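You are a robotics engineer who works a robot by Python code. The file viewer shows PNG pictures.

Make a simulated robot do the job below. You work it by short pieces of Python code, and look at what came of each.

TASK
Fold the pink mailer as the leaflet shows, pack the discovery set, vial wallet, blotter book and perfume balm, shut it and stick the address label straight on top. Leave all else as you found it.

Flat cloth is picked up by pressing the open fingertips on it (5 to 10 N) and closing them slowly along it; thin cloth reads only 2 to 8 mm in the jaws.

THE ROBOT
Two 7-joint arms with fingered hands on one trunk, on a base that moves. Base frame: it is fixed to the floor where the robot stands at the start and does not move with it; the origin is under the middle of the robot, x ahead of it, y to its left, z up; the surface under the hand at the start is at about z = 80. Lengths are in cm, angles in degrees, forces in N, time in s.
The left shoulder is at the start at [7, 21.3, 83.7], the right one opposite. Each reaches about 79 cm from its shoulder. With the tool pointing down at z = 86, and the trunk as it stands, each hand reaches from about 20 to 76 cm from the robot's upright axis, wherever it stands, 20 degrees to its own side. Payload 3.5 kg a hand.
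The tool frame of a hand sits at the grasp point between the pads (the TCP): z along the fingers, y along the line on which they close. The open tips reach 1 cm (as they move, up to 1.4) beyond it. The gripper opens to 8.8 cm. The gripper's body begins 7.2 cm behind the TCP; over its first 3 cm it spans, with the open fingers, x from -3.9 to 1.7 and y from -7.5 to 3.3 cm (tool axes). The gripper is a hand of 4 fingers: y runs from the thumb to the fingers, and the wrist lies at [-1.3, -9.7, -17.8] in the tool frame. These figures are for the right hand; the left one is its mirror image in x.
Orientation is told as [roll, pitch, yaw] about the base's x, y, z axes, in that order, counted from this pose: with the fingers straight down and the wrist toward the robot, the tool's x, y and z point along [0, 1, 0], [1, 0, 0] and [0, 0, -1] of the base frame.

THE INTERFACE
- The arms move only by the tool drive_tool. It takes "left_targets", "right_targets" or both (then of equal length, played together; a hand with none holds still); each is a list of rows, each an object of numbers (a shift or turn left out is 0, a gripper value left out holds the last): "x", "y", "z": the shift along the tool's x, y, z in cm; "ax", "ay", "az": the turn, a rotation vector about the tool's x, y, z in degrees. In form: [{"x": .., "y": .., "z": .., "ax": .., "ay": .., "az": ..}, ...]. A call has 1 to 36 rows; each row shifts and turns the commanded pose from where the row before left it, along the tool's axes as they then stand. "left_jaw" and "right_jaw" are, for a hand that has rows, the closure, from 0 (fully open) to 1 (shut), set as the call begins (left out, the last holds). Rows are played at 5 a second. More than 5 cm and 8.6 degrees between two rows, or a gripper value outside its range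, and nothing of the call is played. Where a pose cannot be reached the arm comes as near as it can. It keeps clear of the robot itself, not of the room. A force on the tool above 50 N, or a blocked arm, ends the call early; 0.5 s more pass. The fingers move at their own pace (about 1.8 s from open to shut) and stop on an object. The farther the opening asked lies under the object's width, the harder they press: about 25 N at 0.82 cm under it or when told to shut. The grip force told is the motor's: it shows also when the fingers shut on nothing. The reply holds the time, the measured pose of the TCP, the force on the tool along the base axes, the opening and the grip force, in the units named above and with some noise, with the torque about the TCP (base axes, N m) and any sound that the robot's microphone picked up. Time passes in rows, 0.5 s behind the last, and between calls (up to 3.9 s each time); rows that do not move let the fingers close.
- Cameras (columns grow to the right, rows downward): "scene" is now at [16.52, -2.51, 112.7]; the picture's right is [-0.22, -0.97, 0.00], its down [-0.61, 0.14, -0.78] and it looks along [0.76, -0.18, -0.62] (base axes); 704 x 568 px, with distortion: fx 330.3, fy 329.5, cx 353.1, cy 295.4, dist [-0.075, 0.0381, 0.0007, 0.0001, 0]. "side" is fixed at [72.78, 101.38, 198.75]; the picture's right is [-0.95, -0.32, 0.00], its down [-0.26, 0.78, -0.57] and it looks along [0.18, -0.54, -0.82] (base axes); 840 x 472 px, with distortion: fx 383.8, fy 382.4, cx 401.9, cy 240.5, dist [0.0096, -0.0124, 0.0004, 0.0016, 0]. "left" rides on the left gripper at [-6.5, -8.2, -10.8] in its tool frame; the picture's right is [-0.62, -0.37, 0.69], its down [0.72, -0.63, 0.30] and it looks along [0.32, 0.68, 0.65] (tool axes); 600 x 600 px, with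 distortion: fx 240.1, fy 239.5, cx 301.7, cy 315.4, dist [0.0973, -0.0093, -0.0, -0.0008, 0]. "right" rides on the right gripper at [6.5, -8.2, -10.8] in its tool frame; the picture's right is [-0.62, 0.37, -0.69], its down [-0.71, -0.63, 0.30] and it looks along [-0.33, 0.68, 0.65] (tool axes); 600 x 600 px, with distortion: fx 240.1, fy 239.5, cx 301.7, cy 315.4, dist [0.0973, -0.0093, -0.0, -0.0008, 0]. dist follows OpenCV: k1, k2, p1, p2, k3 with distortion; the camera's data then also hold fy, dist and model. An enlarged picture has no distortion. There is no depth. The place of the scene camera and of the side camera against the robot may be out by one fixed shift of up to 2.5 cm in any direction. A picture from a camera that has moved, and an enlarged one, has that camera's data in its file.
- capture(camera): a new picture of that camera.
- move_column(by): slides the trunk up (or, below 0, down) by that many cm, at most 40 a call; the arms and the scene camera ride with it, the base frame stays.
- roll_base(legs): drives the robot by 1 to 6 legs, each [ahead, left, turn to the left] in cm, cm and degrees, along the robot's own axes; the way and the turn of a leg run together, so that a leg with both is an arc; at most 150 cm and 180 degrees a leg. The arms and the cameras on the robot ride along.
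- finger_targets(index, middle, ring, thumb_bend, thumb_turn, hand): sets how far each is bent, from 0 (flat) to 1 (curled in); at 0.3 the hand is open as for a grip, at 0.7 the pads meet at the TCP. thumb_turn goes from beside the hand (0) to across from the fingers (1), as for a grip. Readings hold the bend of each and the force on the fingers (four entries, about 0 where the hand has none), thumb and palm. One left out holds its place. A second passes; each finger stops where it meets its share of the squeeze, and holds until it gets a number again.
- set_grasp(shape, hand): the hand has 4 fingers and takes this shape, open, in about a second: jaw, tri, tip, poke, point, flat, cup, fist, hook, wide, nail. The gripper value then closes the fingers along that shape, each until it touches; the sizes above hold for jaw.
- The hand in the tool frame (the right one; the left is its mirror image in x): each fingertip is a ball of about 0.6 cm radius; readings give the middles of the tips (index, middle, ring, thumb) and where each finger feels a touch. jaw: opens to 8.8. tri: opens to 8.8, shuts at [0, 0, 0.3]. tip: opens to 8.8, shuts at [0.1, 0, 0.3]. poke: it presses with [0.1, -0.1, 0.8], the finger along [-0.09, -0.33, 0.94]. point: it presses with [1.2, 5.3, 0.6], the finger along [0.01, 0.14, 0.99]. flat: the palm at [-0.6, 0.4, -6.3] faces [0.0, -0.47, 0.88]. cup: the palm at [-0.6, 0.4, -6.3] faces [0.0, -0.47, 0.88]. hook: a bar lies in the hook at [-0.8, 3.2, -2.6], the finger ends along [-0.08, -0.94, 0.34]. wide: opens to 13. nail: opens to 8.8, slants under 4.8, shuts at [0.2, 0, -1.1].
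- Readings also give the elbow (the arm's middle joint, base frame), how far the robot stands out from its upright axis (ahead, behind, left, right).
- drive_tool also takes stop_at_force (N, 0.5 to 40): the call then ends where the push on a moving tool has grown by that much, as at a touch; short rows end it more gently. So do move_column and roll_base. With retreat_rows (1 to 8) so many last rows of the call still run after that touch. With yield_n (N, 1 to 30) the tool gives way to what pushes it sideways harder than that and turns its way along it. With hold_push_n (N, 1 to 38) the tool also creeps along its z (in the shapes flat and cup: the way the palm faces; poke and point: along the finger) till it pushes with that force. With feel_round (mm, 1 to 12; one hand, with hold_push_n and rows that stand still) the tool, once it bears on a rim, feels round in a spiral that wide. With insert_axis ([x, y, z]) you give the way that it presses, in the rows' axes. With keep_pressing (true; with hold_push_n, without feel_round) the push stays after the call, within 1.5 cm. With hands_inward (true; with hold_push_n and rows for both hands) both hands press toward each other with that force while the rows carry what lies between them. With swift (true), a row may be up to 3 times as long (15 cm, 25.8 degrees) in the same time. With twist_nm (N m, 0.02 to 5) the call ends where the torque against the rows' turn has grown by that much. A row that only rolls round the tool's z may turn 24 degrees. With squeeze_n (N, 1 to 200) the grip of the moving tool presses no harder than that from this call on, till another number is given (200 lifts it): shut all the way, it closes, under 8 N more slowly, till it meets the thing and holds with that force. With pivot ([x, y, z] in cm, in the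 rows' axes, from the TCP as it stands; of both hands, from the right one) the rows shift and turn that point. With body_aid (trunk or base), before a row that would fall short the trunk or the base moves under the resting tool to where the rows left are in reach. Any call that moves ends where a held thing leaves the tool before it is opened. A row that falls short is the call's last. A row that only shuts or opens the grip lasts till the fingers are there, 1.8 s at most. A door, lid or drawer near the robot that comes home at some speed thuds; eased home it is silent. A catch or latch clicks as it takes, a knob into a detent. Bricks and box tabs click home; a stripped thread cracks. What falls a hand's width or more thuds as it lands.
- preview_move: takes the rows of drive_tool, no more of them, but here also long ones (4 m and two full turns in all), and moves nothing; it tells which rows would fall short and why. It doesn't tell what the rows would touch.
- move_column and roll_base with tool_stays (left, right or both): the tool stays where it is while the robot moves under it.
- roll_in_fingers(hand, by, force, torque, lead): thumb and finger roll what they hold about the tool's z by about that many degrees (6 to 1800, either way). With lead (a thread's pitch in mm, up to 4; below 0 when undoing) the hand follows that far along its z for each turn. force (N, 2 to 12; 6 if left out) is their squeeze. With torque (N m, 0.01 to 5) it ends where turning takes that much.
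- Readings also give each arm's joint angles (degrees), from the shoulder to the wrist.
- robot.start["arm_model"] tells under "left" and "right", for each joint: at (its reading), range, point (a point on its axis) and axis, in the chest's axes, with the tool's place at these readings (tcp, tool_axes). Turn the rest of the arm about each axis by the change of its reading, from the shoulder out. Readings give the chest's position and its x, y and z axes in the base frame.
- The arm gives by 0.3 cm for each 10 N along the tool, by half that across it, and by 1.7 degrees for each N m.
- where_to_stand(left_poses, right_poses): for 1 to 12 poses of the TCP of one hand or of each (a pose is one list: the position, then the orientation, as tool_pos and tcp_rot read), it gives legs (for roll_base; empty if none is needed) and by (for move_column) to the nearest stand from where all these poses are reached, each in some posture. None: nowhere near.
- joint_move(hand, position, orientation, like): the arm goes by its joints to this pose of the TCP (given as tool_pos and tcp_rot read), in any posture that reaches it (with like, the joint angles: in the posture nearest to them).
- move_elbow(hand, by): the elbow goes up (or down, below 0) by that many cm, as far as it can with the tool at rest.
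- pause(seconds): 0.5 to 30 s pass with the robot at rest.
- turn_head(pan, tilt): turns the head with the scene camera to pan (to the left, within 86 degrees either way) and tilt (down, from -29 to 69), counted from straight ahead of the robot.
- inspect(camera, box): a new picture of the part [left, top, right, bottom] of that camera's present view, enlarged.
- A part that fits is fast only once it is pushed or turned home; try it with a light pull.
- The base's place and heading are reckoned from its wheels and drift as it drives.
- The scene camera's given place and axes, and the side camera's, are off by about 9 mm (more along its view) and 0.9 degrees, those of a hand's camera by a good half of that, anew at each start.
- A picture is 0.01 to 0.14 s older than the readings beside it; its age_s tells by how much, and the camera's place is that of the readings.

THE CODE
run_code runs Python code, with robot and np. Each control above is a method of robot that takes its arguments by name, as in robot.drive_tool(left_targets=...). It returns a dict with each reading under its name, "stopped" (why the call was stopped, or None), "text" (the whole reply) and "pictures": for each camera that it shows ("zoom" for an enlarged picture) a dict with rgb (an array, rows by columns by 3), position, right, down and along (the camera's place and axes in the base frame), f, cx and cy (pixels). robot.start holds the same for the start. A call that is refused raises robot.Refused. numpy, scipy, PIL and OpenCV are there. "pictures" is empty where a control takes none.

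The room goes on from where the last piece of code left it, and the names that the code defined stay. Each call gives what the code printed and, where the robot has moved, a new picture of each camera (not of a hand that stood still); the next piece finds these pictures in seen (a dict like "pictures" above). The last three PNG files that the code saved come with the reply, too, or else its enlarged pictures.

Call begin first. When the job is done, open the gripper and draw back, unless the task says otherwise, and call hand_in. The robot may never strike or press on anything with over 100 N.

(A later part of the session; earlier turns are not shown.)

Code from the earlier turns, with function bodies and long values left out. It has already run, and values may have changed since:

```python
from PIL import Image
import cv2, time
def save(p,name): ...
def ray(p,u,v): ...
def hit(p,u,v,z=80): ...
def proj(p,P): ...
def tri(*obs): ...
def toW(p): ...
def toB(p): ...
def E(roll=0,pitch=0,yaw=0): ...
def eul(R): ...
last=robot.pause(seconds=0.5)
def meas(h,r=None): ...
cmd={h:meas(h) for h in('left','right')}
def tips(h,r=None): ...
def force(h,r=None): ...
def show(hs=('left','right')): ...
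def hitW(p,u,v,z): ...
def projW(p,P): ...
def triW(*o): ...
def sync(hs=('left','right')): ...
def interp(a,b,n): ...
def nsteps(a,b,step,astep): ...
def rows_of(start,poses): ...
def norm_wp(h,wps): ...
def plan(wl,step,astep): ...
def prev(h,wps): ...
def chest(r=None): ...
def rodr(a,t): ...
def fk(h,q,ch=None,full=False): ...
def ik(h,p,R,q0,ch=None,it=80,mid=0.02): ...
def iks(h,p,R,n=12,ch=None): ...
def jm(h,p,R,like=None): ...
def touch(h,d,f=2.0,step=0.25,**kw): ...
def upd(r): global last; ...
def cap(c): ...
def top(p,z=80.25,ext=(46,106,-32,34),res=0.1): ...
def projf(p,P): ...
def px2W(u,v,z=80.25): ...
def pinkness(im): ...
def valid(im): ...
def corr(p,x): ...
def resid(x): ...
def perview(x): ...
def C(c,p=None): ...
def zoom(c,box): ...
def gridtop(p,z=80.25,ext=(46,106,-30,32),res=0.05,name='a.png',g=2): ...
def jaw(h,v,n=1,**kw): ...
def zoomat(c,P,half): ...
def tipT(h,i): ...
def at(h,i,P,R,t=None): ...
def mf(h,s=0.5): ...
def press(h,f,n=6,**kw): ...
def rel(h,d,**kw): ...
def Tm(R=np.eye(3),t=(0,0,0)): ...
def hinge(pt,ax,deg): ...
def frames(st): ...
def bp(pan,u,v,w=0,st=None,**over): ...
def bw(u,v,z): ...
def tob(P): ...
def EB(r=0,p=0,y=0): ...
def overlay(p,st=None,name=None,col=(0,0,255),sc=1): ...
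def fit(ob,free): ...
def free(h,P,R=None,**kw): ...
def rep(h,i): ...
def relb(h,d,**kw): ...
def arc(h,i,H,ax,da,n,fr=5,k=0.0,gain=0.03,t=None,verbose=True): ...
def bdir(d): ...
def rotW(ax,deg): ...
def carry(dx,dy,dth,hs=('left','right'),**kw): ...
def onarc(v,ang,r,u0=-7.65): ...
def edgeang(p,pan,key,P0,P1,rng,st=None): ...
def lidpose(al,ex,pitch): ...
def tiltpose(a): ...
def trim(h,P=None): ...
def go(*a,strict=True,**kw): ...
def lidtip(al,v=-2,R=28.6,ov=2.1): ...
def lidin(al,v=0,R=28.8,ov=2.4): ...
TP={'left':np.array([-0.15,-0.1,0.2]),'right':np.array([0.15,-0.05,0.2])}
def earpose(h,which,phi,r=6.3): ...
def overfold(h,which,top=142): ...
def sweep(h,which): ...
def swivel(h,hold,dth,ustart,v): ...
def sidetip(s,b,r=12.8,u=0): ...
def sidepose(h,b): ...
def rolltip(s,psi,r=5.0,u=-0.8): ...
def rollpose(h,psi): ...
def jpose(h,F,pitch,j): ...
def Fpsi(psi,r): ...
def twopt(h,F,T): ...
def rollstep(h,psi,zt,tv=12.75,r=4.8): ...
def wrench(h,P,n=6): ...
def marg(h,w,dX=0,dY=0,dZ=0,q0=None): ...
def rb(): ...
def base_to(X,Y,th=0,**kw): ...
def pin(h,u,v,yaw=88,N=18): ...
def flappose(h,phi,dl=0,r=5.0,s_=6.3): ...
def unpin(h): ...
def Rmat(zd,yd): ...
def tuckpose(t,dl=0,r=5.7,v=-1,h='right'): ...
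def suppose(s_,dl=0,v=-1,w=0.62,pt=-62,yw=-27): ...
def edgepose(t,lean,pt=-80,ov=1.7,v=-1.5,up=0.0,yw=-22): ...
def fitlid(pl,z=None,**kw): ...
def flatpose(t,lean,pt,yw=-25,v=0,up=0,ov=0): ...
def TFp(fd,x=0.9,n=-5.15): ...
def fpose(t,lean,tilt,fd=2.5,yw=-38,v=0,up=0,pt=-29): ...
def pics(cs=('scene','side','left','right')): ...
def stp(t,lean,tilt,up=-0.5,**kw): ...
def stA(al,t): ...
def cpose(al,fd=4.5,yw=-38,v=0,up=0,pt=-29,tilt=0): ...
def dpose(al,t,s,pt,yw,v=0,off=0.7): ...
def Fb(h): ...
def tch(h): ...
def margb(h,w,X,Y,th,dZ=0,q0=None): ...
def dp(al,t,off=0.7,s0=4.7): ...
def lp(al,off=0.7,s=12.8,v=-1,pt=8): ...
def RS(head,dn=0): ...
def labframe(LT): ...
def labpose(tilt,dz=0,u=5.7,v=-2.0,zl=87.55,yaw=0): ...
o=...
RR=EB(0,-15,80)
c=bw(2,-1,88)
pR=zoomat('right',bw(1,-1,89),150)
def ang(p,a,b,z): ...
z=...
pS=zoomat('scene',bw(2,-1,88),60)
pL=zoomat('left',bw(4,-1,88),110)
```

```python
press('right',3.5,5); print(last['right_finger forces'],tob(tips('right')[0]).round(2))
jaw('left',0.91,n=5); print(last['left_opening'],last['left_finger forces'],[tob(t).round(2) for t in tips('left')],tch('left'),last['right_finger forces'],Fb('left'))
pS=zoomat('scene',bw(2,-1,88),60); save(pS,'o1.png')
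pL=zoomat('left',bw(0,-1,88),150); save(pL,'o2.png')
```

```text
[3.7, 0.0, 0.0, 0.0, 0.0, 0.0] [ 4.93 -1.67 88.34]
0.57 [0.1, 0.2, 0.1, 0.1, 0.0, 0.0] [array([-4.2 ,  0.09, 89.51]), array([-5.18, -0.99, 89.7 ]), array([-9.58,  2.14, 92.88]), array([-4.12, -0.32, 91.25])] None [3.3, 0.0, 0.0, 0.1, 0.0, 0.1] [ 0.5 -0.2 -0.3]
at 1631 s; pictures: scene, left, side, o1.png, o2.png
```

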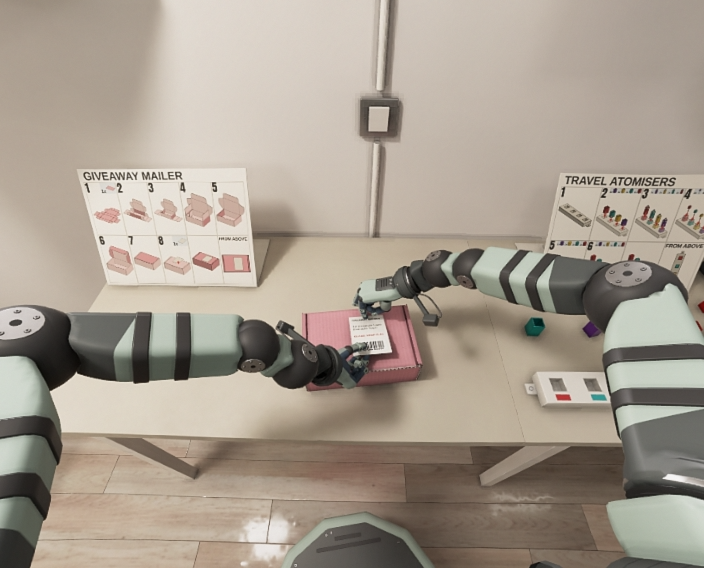

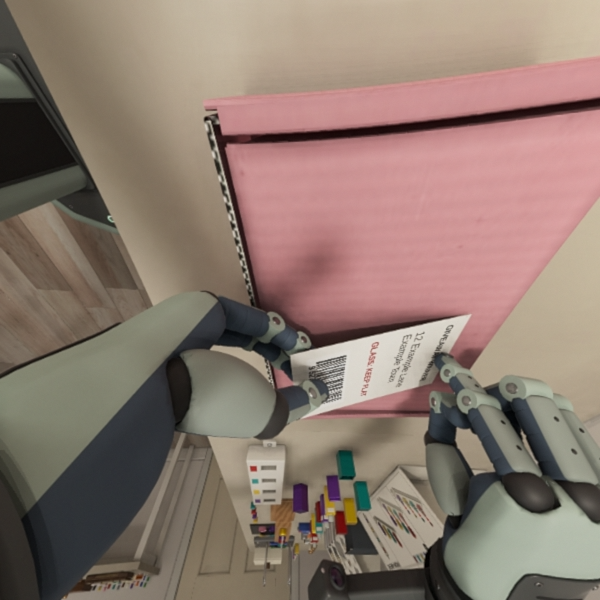

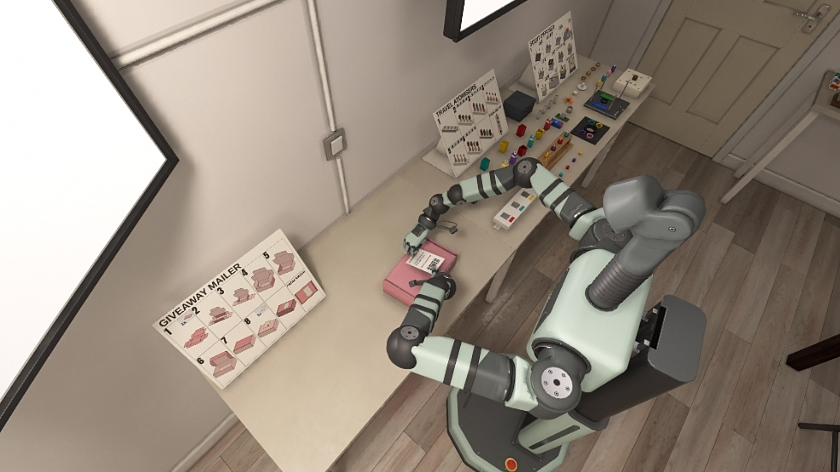

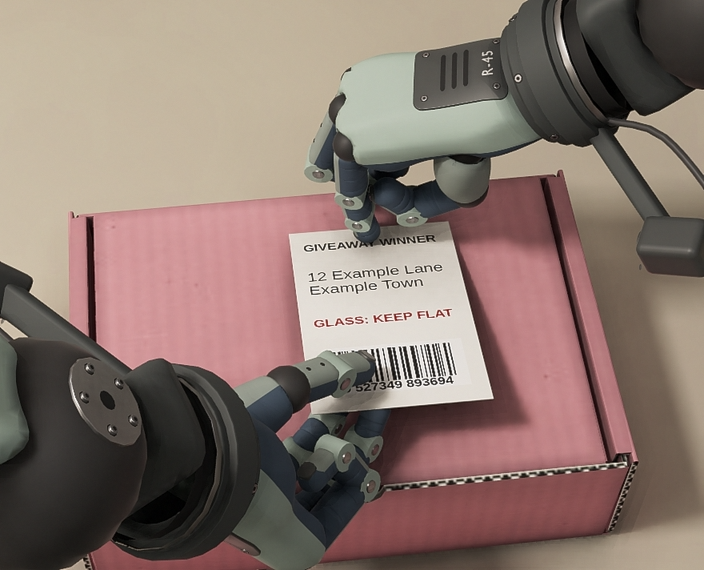

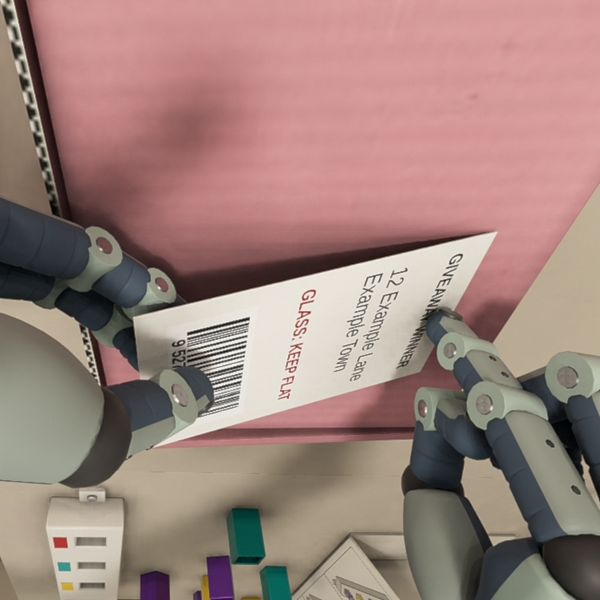

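```python
sync('left')
relb('left',[-1.2,0,0],step=0.2,quiet=True); print(last['left_finger forces'],last['right_finger forces'])
pS=zoomat('scene',bw(2,-1,88),60); save(pS,'o3.png')
relb('left',[-1.6,0,0],step=0.15,quiet=True); print(last['left_finger forces'],last['right_finger forces'])
relb('left',[-2,1,1.5],step=0.6,quiet=True); print(last['left_finger forces'],last['right_finger forces'],tob(tips('right')[0]).round(2))
pS=zoomat('scene',bw(1,-1,88),60); save(pS,'o1.png')
pL=zoomat('left',bw(0,-1,88),150); save(pL,'o2.png')
```

```text
[0.2, 0.0, 0.0, 0.0, 0.0, 0.0] [3.5, 0.0, 0.1, 0.0, 0.0, 0.0]
[0.0, 0.0, 0.0, 0.0, 0.1, 0.1] [2.1, 0.0, 0.0, 0.1, 0.0, 0.0]
[0.0, 0.0, 0.0, 0.0, 0.0, 0.0] [2.6, 0.0, 0.0, 0.1, 0.0, 0.1] [ 4.71 -1.99 88.19]
at 1637 s; pictures: scene, left, side, o3.png, o1.png, o2.png
```

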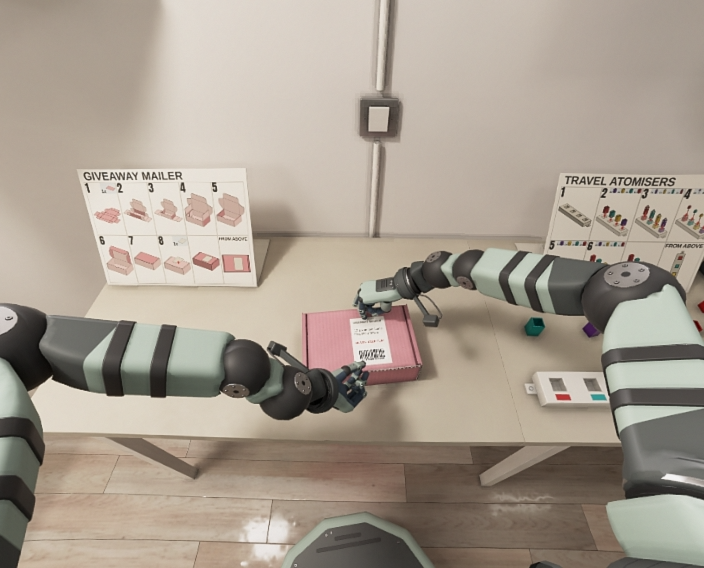

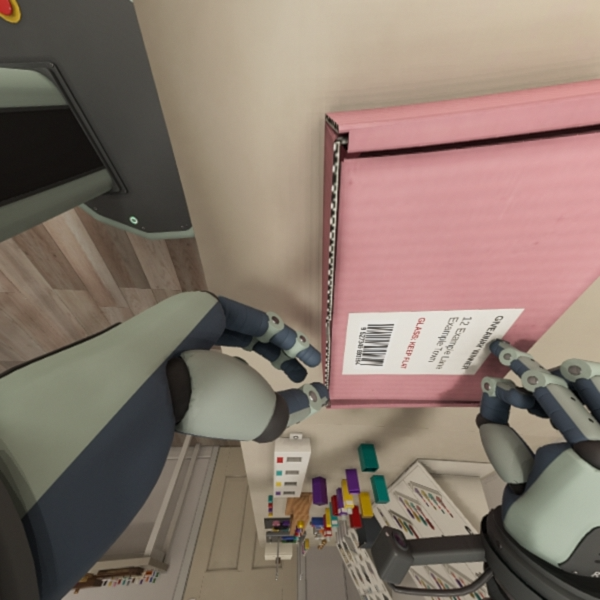

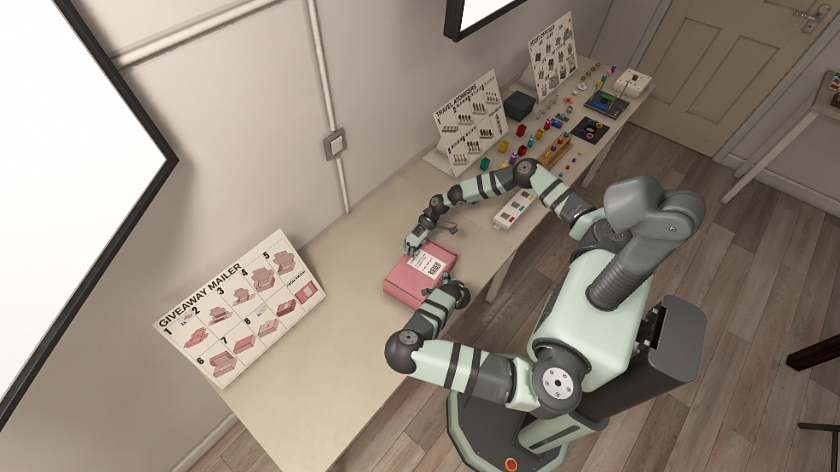

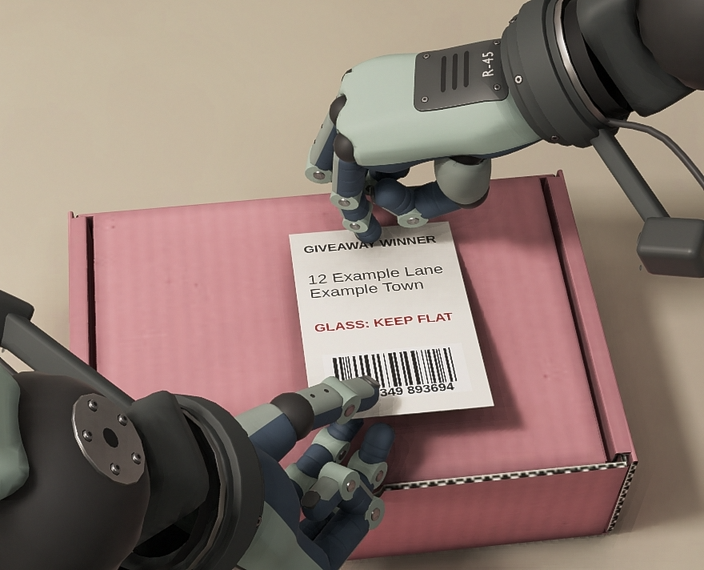

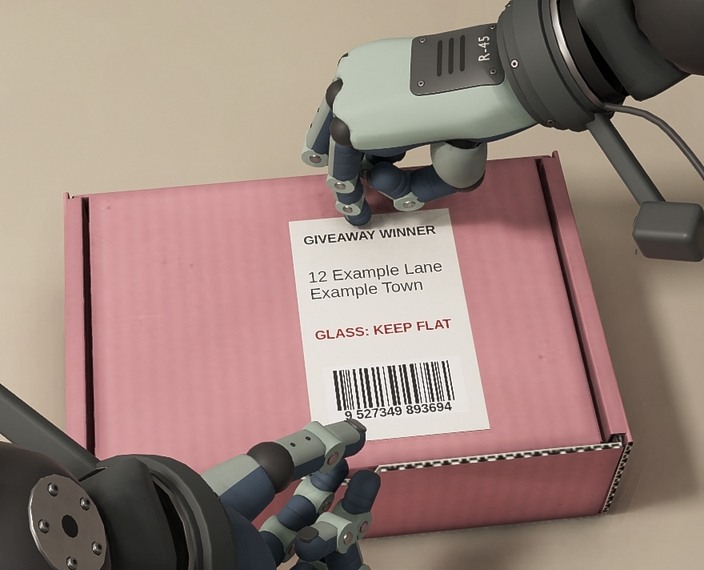

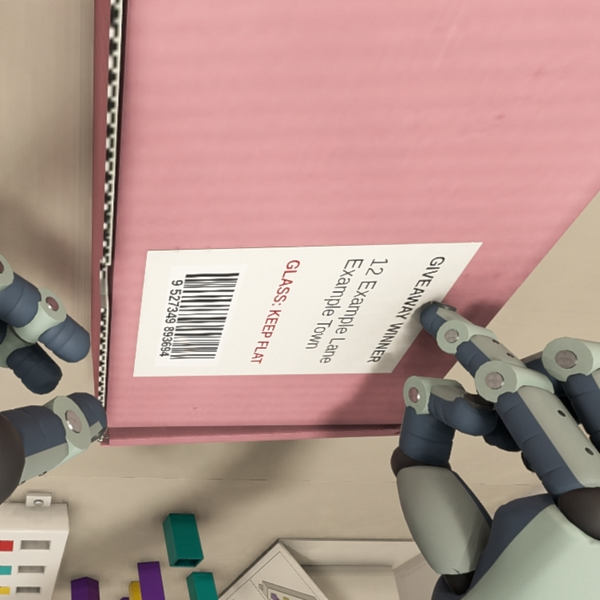

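```python
for k,a,b in (('FL',(289,221),(483,241)),('FR',(450,208),(391,372)),('NR',(490,429),(133,377))):
    X,e=triW((pS,*a),(pL,*b)); print(k,tob(X).round(2),e,tob(hitW(pS,*a,87.6)).round(2),tob(hitW(pL,*b,87.6)).round(2))
print('NL',tob(hitW(pL,147,250,87.4)).round(2))
ang(pS,(289,221),(450,208),87.65); ang(pS,(89,197),(535,157),87.6)
print([tob(hitW(pS,*a,z)).round(2) for a,z in (((450,208),87.65),((490,429),87.4),((535,157),87.6),((600,437),87.3))])
```

```text
FL [ 5.06  1.49 87.61] [0.1 0.1] [ 5.18  1.53 87.6 ] [ 4.94  1.49 87.6 ]
FR [ 4.98 -6.14 87.67] [0.08 0.08] [ 5.12 -6.14 87.6 ] [ 4.95 -6.21 87.6 ]
NR [-6.51 -5.95 87.53] [0.09 0.09] [-6.44 -5.96 87.6 ] [-6.61 -5.78 87.6 ]
NL [-6.58  1.6  87.4 ]
[ 5.15  1.53 87.65] [ 5.08 -6.13 87.65] -0.46
[ 7.56 10.88 87.6 ] [  7.67 -10.75  87.6 ] 0.28
[array([ 5.08, -6.13, 87.65]), array([-6.34, -6.  , 87.4 ]), array([  7.67, -10.75,  87.6 ]), array([ -7.16, -10.64,  87.3 ])]
at 1637 s; pictures: none, as the robot has not moved
```

```python
sync('right'); go(right=[cmd['right'][0]+[0,0,1.5]],step=0.3,quiet=True)
relb('left',[-3,6,5],step=1.5,quiet=True)
def rp(u,v,z): return at('right',0,bw(u,v,z),RR,TP['right'])
z=88.6; go(right=[rp(-0.65,-2.4,89.8),rp(-0.65,-2.4,z)],step=0.6,quiet=True)
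pS0=zoomat('scene',bw(0,0,88),65)
for i in range(12):
    z-=0.1; go(right=[rp(-0.65,-2.4,z)],step=0.1,quiet=True)
    f=last['right_finger forces'][0]; print(round(z,2),f,tob(tips('right')[0]).round(2),tch('right'))
    if f>0.9: break
go(right=[rp(0.0,-2.15,z)],step=0.1,quiet=True); print(last['right_finger forces'][0],tob(tips('right')[0]).round(2),Fb('right'))
go(right=[rp(0.0,-2.15,z+2)],step=0.3,quiet=True)
pS=zoomat('scene',bw(0,0,88),65); save(pS0,'o1.png'); save(pS,'o2.png')
```

```text
88.5 0.0 [-0.61 -2.43 88.22] None
88.4 0.1 [-0.65 -2.46 88.1 ] None
88.3 0.0 [-0.56 -2.49 88.09] None
88.2 0.2 [-0.69 -2.35 87.77] None
88.1 1.4 [-0.65 -2.35 87.72] [[-0.8, -1.9, 87.2], None, None, None]
4.8 [ 0.02 -1.82 88.03] [-1.2 -0.8  3.8]
at 1649 s; pictures: scene, right, left, side, o1.png, o2.png
```

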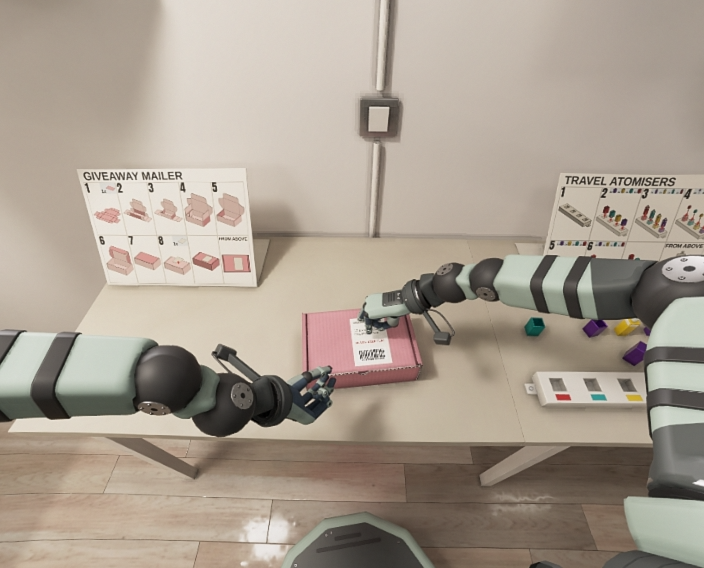

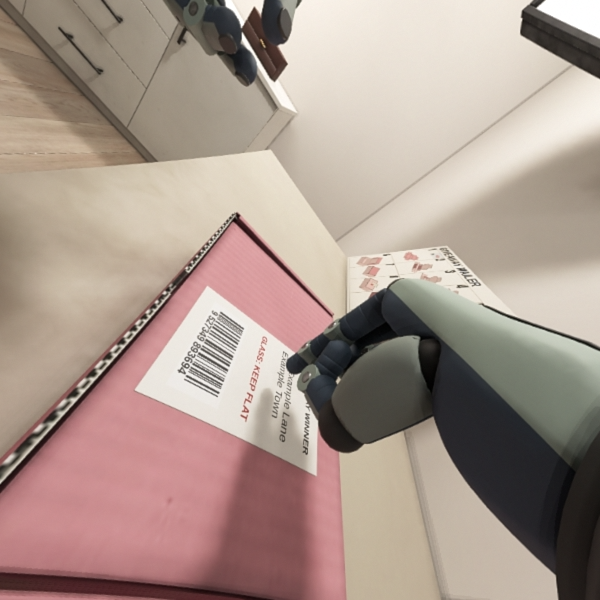

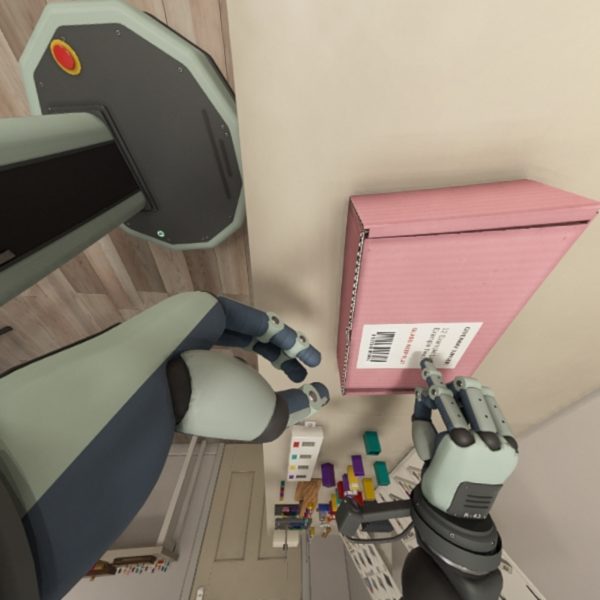

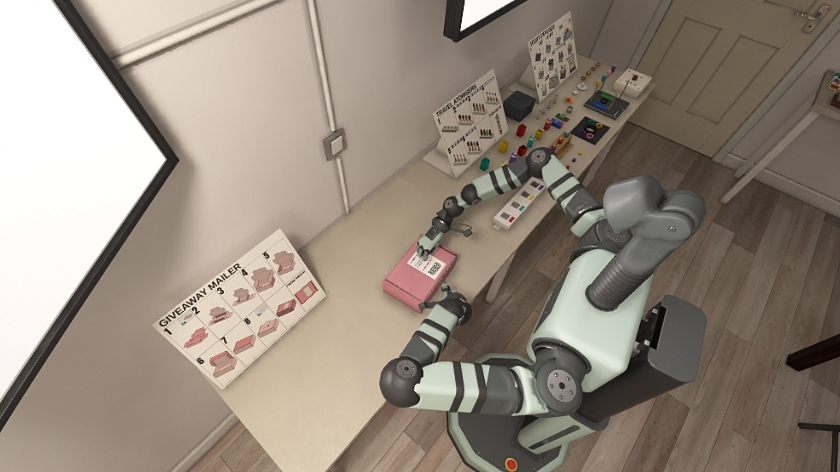

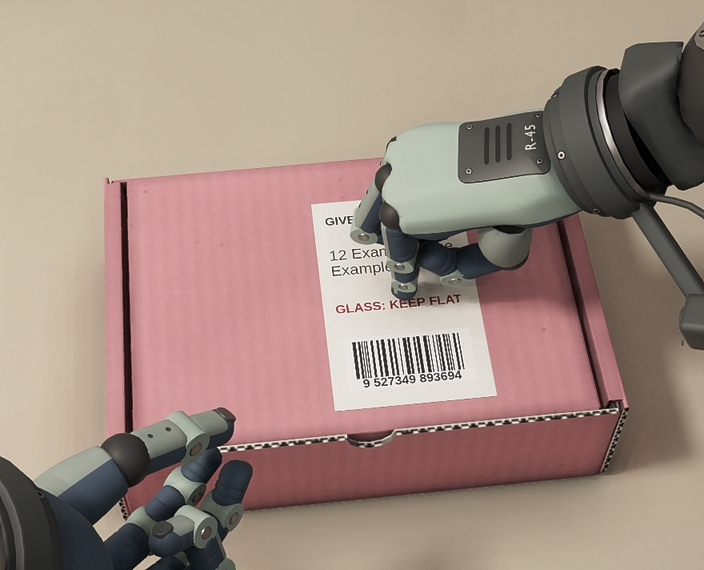

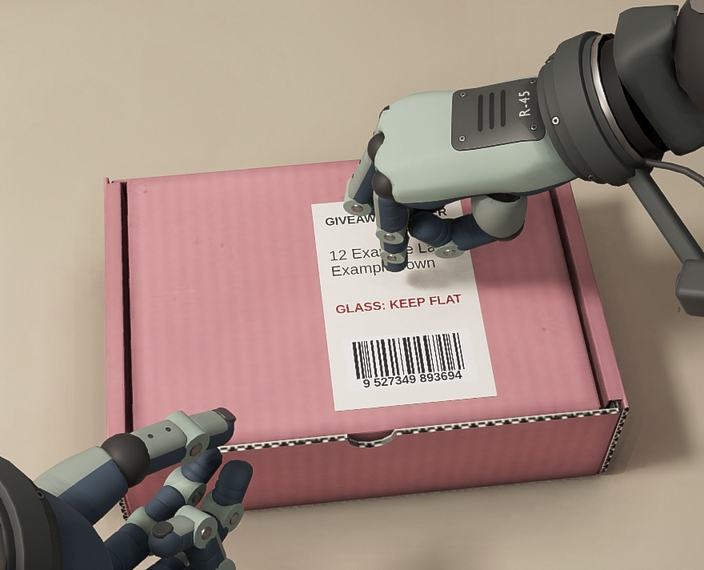

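```python
def snd(r): return [l for l in r['text'].split('\n') if any(w in l.lower() for w in ('sound','click','crack','thud','heard'))]
for u,v in [(-0.65,-2.25),(3.6,0.2),(3.6,-4.7),(-5.0,-4.6),(-5.0,0.3),(-0.65,-2.25)]:
    go(right=[rp(u,v,89.8),rp(u,v,88.5)],step=1.0,quiet=True)
    r=go(right=[rp(u,v,87.5)],step=0.15,stop_at_force=2.5,quiet=True)
    r=upd(robot.drive_tool(right_targets=[{}]*12,hold_push_n=8))
    print(u,v,Fb('right'),last['right_finger forces'][0],tob(tips('right')[0]).round(2),snd(r))
    sync('right'); go(right=[cmd['right'][0]+[0,0,2]],step=0.4,quiet=True)
go(right=[rp(0,-2.2,94),rp(2,-20,99)],step=1.5,quiet=True)
pS=zoomat('scene',bw(0,0,88),65); save(pS,'o1.png')
pR=zoomat('right',bw(0,0,86),150); save(pR,'o2.png')
pL=zoomat('left',bw(0,0,86),170); save(pL,'o3.png')
```

```text
STOPPED: stopped in row 4 (right hand): the force on the tool changed by as much as was asked; the 
-0.65 -2.25 [-2.3 -2.3  8.4] 8.9 [-0.68 -2.12 88.18] []
STOPPED: stopped in row 2 (right hand): the force on the tool changed by as much as was asked; the 
3.6 0.2 [-0.8 -0.2  8.3] 8.5 [ 3.6   0.18 88.13] []
STOPPED: stopped in row 2 (right hand): the force on the tool changed by as much as was asked; the 
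3.6 -4.7 [-0.1  0.2  8.5] 7.8 [ 3.66 -4.85 88.02] []
STOPPED: stopped in row 4 (right hand): the force on the tool changed by as much as was asked; the 
-5.0 -4.6 [-1.6 -2.2 10.2] 9.0 [-5.14 -4.65 87.71] []
STOPPED: stopped in row 5 (right hand): the force on the tool changed by as much as was asked; the 
-5.0 0.3 [-1.2 -0.4  9.9] 8.7 [-4.98  0.48 87.78] []
STOPPED: stopped in row 3 (right hand): the force on the tool changed by as much as was asked; the 
-0.65 -2.25 [-1.4 -0.3  7.4] 8.4 [-0.56 -2.35 87.9 ] []
at 1696 s; pictures: scene, right, side, o1.png, o2.png, o3.png
```

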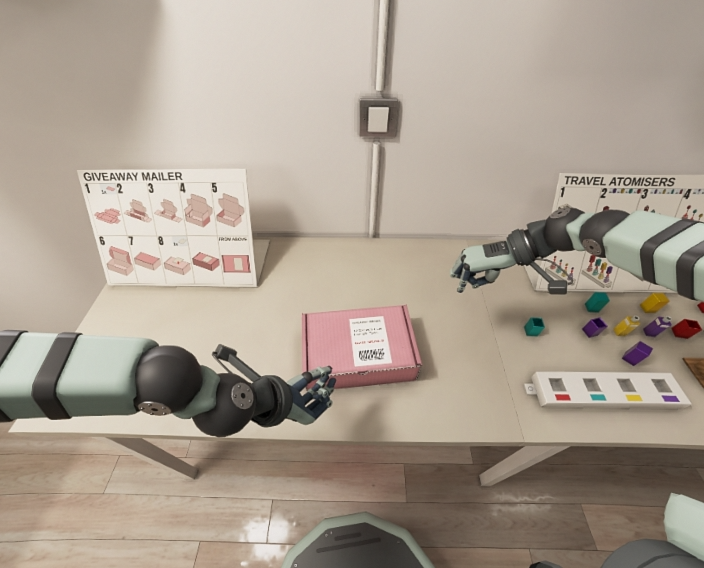

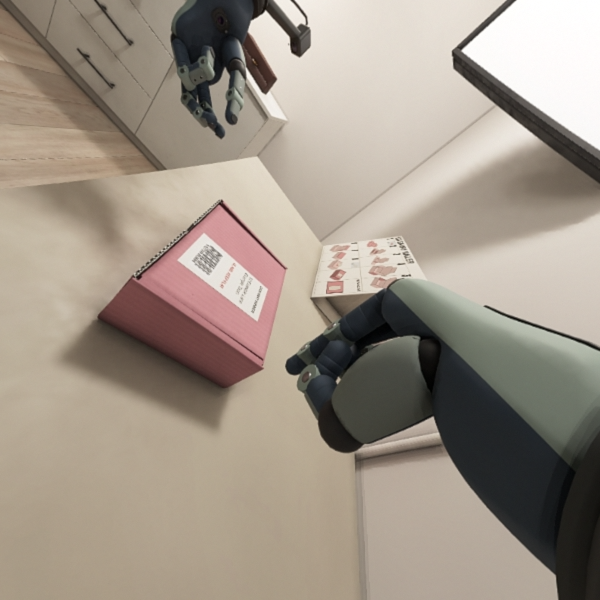

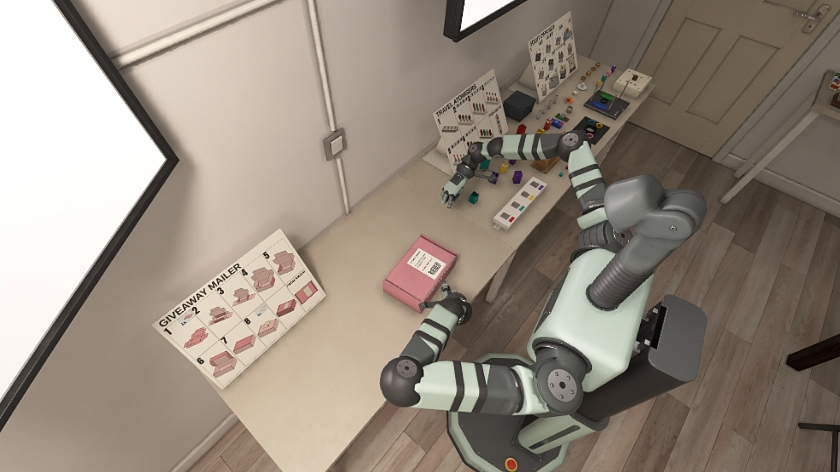

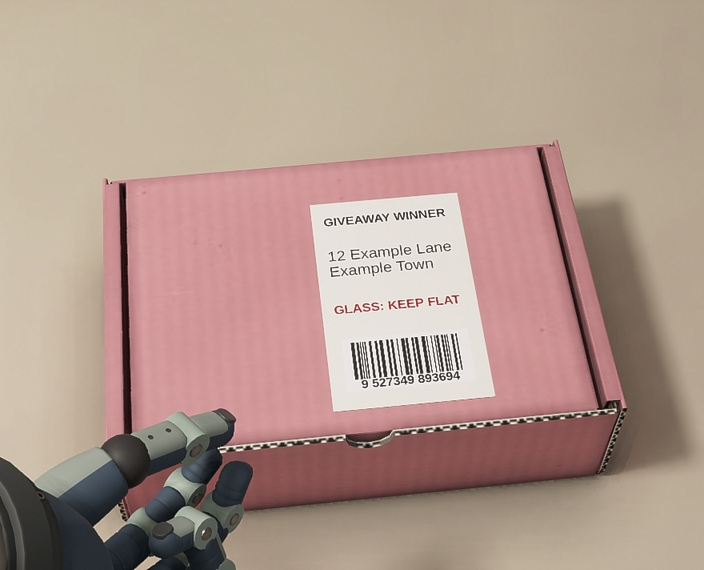

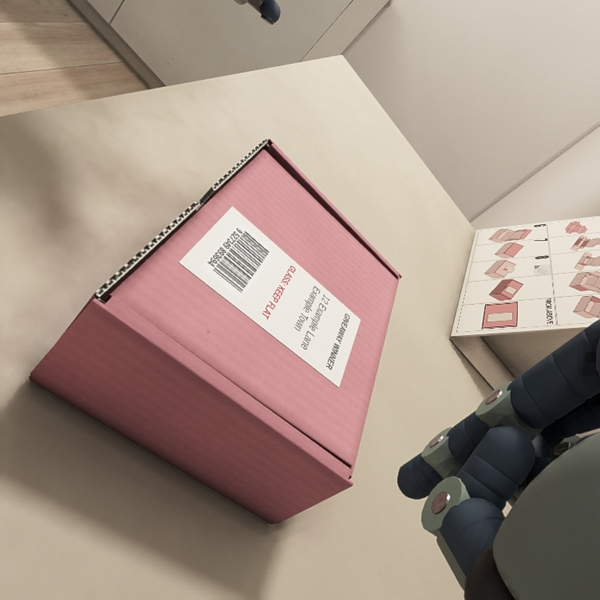

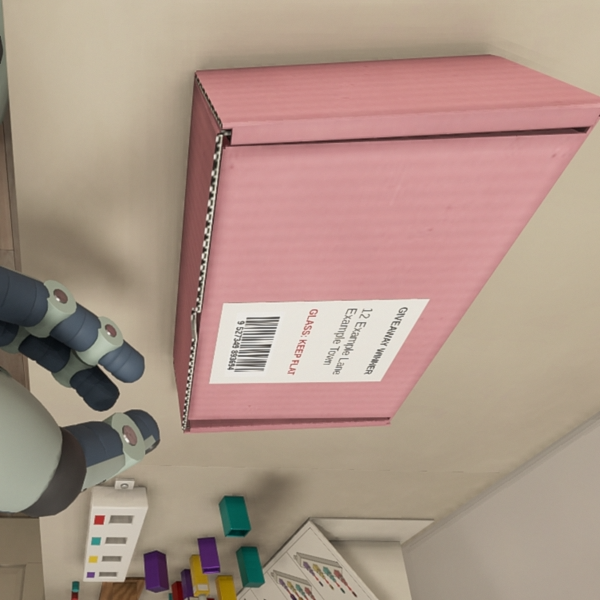

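```python
go(right=[rp(1,-6,94),rp(3.8,-2.25,89.8),rp(3.8,-2.25,88.6)],step=1.5,quiet=True)
go(right=[rp(3.8,-2.25,87.6)],step=0.15,stop_at_force=2.5,quiet=True)
def rows(dv,n):
    d=RR.T@bdir(dv)/n; return [dict(x=float(d[0]),y=float(d[1]),z=float(d[2]))]*n
r=upd(robot.drive_tool(right_targets=[{}]*3+rows([-8.5,0,-0.3],20),hold_push_n=4)); print(Fb('right'),last['right_finger forces'][0],tob(tips('right')[0]).round(2),r['stopped'])
r=upd(robot.drive_tool(right_targets=rows([0,2.5,0],7)+rows([0,-5,0],14),hold_push_n=4)); print(Fb('right'),last['right_finger forces'][0],tob(tips('right')[0]).round(2),r['stopped'])
sync('right'); go(right=[cmd['right'][0]+[0,0,2]],step=0.4,quiet=True)
go(right=[rp(-3,-6,95),rp(2,-20,99)],left=[cmd['left'][0]+[0,4,3],cmd['left'][0]+[0,12,7]],step=1.5,quiet=True)
pS=zoomat('scene',bw(0,0,88),65); save(pS,'o1.png')
pR=zoomat('right',bw(0,0,86),150); save(pR,'o2.png')
gridtop(pS,z=87.45,ext=(52,80,-15,18),res=0.035,name='o3.png',g=2)
```

```text
STOPPED: stopped in row 3 (right hand): the force on the tool changed by as much as was asked; the 
[ 0.4 -1.   4.4] 3.4 [-5.04 -3.39 87.99] None
[-1.2  1.7  4.6] 4.9 [-5.01 -5.36 87.82] None
at 1716 s; pictures: scene, right, left, side, o1.png, o2.png, o3.png
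```

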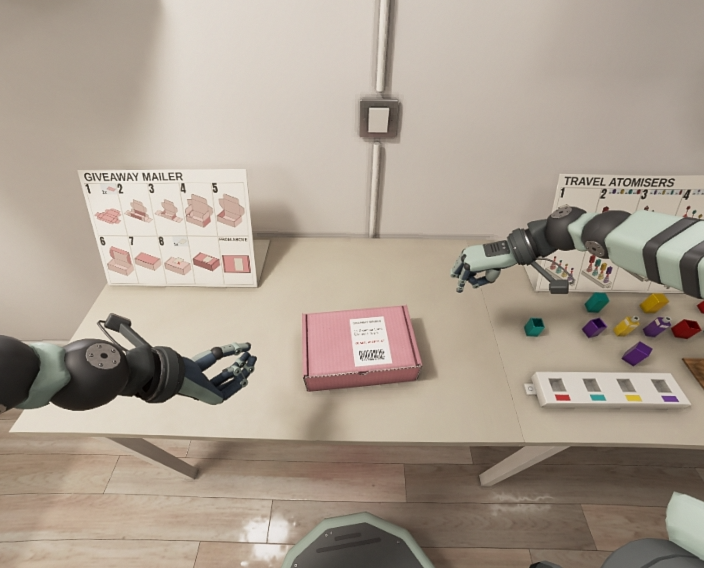

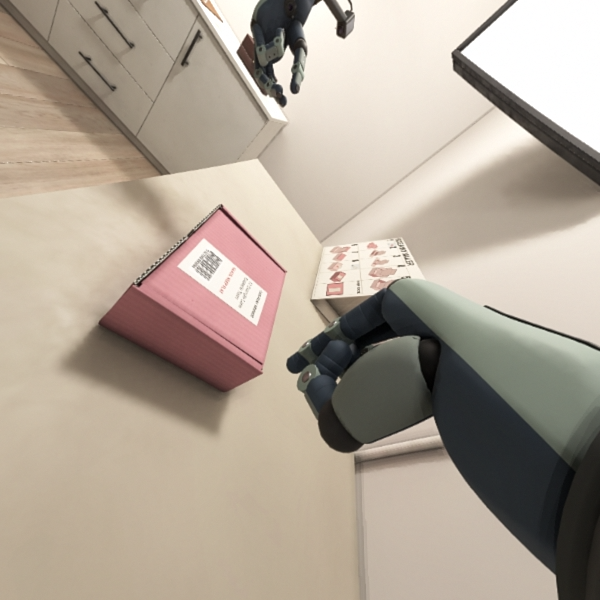

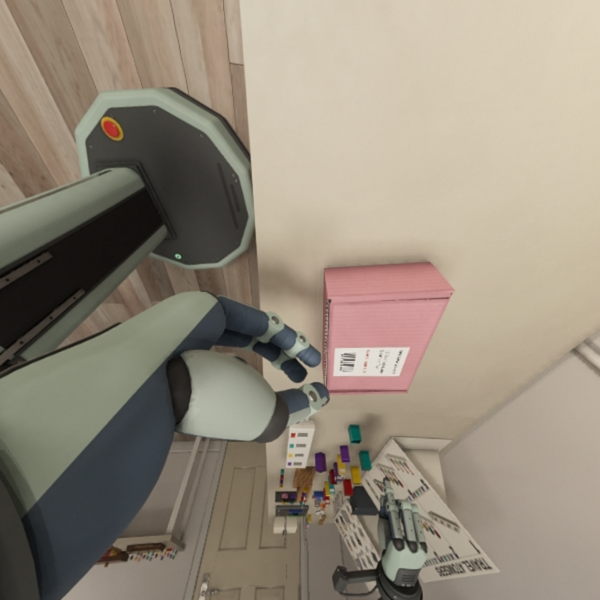

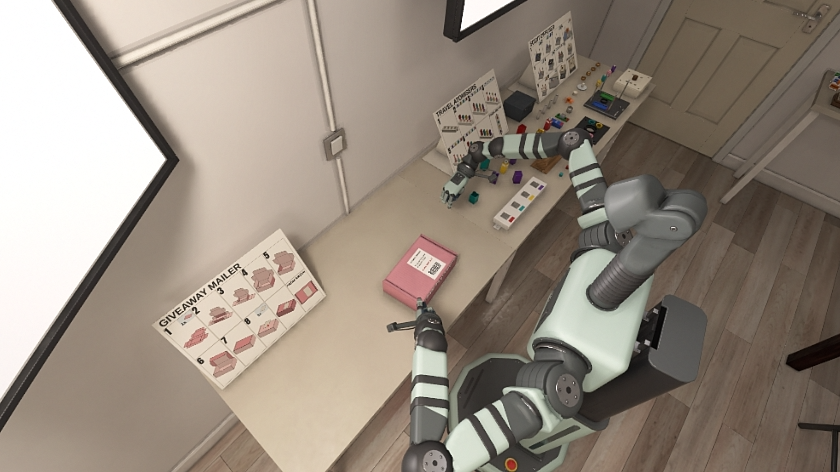

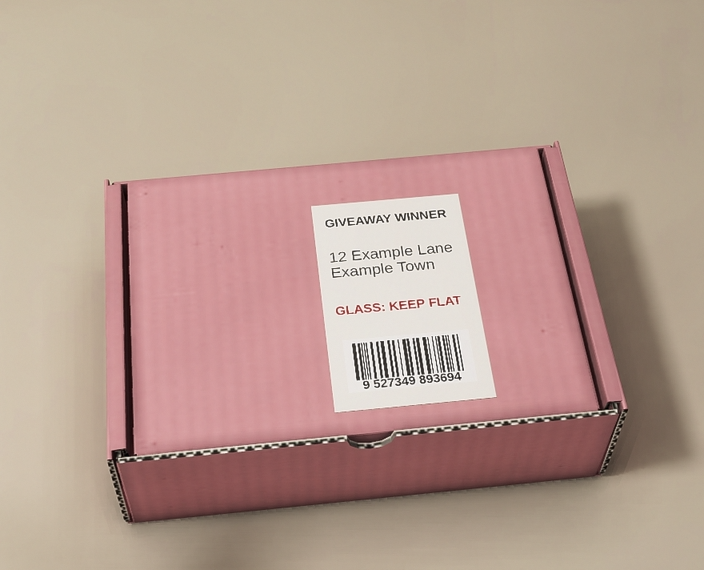

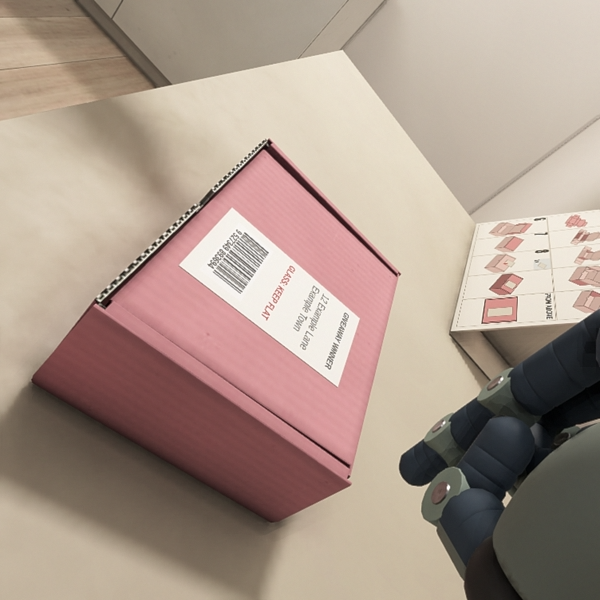

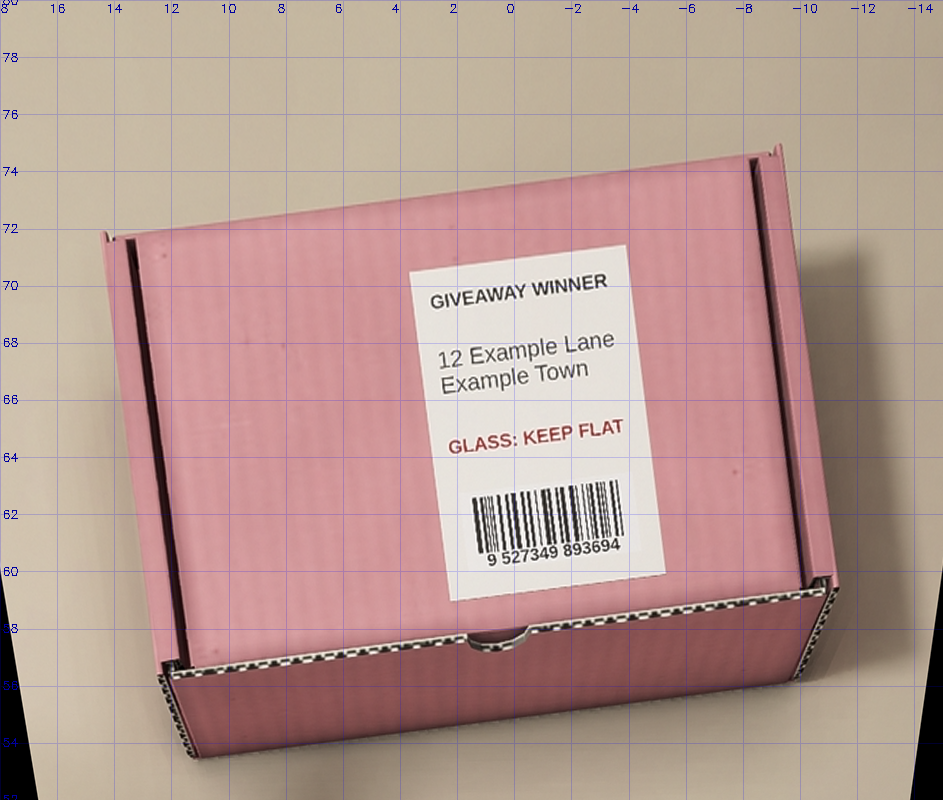

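```python
go(right=[(np.array([56,-26,105.]),E(0,-5,45))],left=[cmd['left'][0]+[0,4,2]],step=2,astep=4,quiet=True)
upd(robot.set_grasp(shape='jaw',hand='right')); upd(robot.set_grasp(shape='jaw',hand='left'))
jaw('left',0,n=3,squeeze_n=200); jaw('right',0,n=3,squeeze_n=200); sync()
base_to(-2,0,8)
upd(robot.pause(seconds=15)); show()
a=robot.start['pictures']['side']['rgb']; b=cap('side')['rgb']
A=a[10:400,140:680];B=b[10:400,140:680]
Image.fromarray(cv2.resize(np.hstack([A,B]),None,fx=1.7,fy=1.7,interpolation=cv2.INTER_CUBIC)).save('o1.png')
A=a[40:240,430:670];B=b[40:240,430:670]; D=np.clip(np.abs(A.astype(int)-B.astype(int))*3,0,255).astype(np.uint8)
Image.fromarray(cv2.resize(np.hstack([A,B,D]),None,fx=2.6,fy=2.6,interpolation=cv2.INTER_CUBIC)).save('o2.png')
pS=zoomat('scene',bw(0,0,86),55); save(pS,'o3.png')
```

```text
robot [-1.45 -0.35  8.6 ]
left p [ 38.25  21.29 105.95] rpy [  41.9   68.7 -177.1] F [ 0.5 -0.8 -0.1] open 8.24 ff [0.0, 0.1, 0.1, 0.0, 0.1, 0.1]
right p [ 40.54 -27.56 105.11] rpy [-0.1 -4.8 43.5] F [-0.5  0.2 -0.3] open 8.65 ff [0.0, 0.0, 0.1, 0.0, 0.0, 0.0]
at 1740 s; pictures: scene, right, left, side, o1.png, o2.png, o3.png
```

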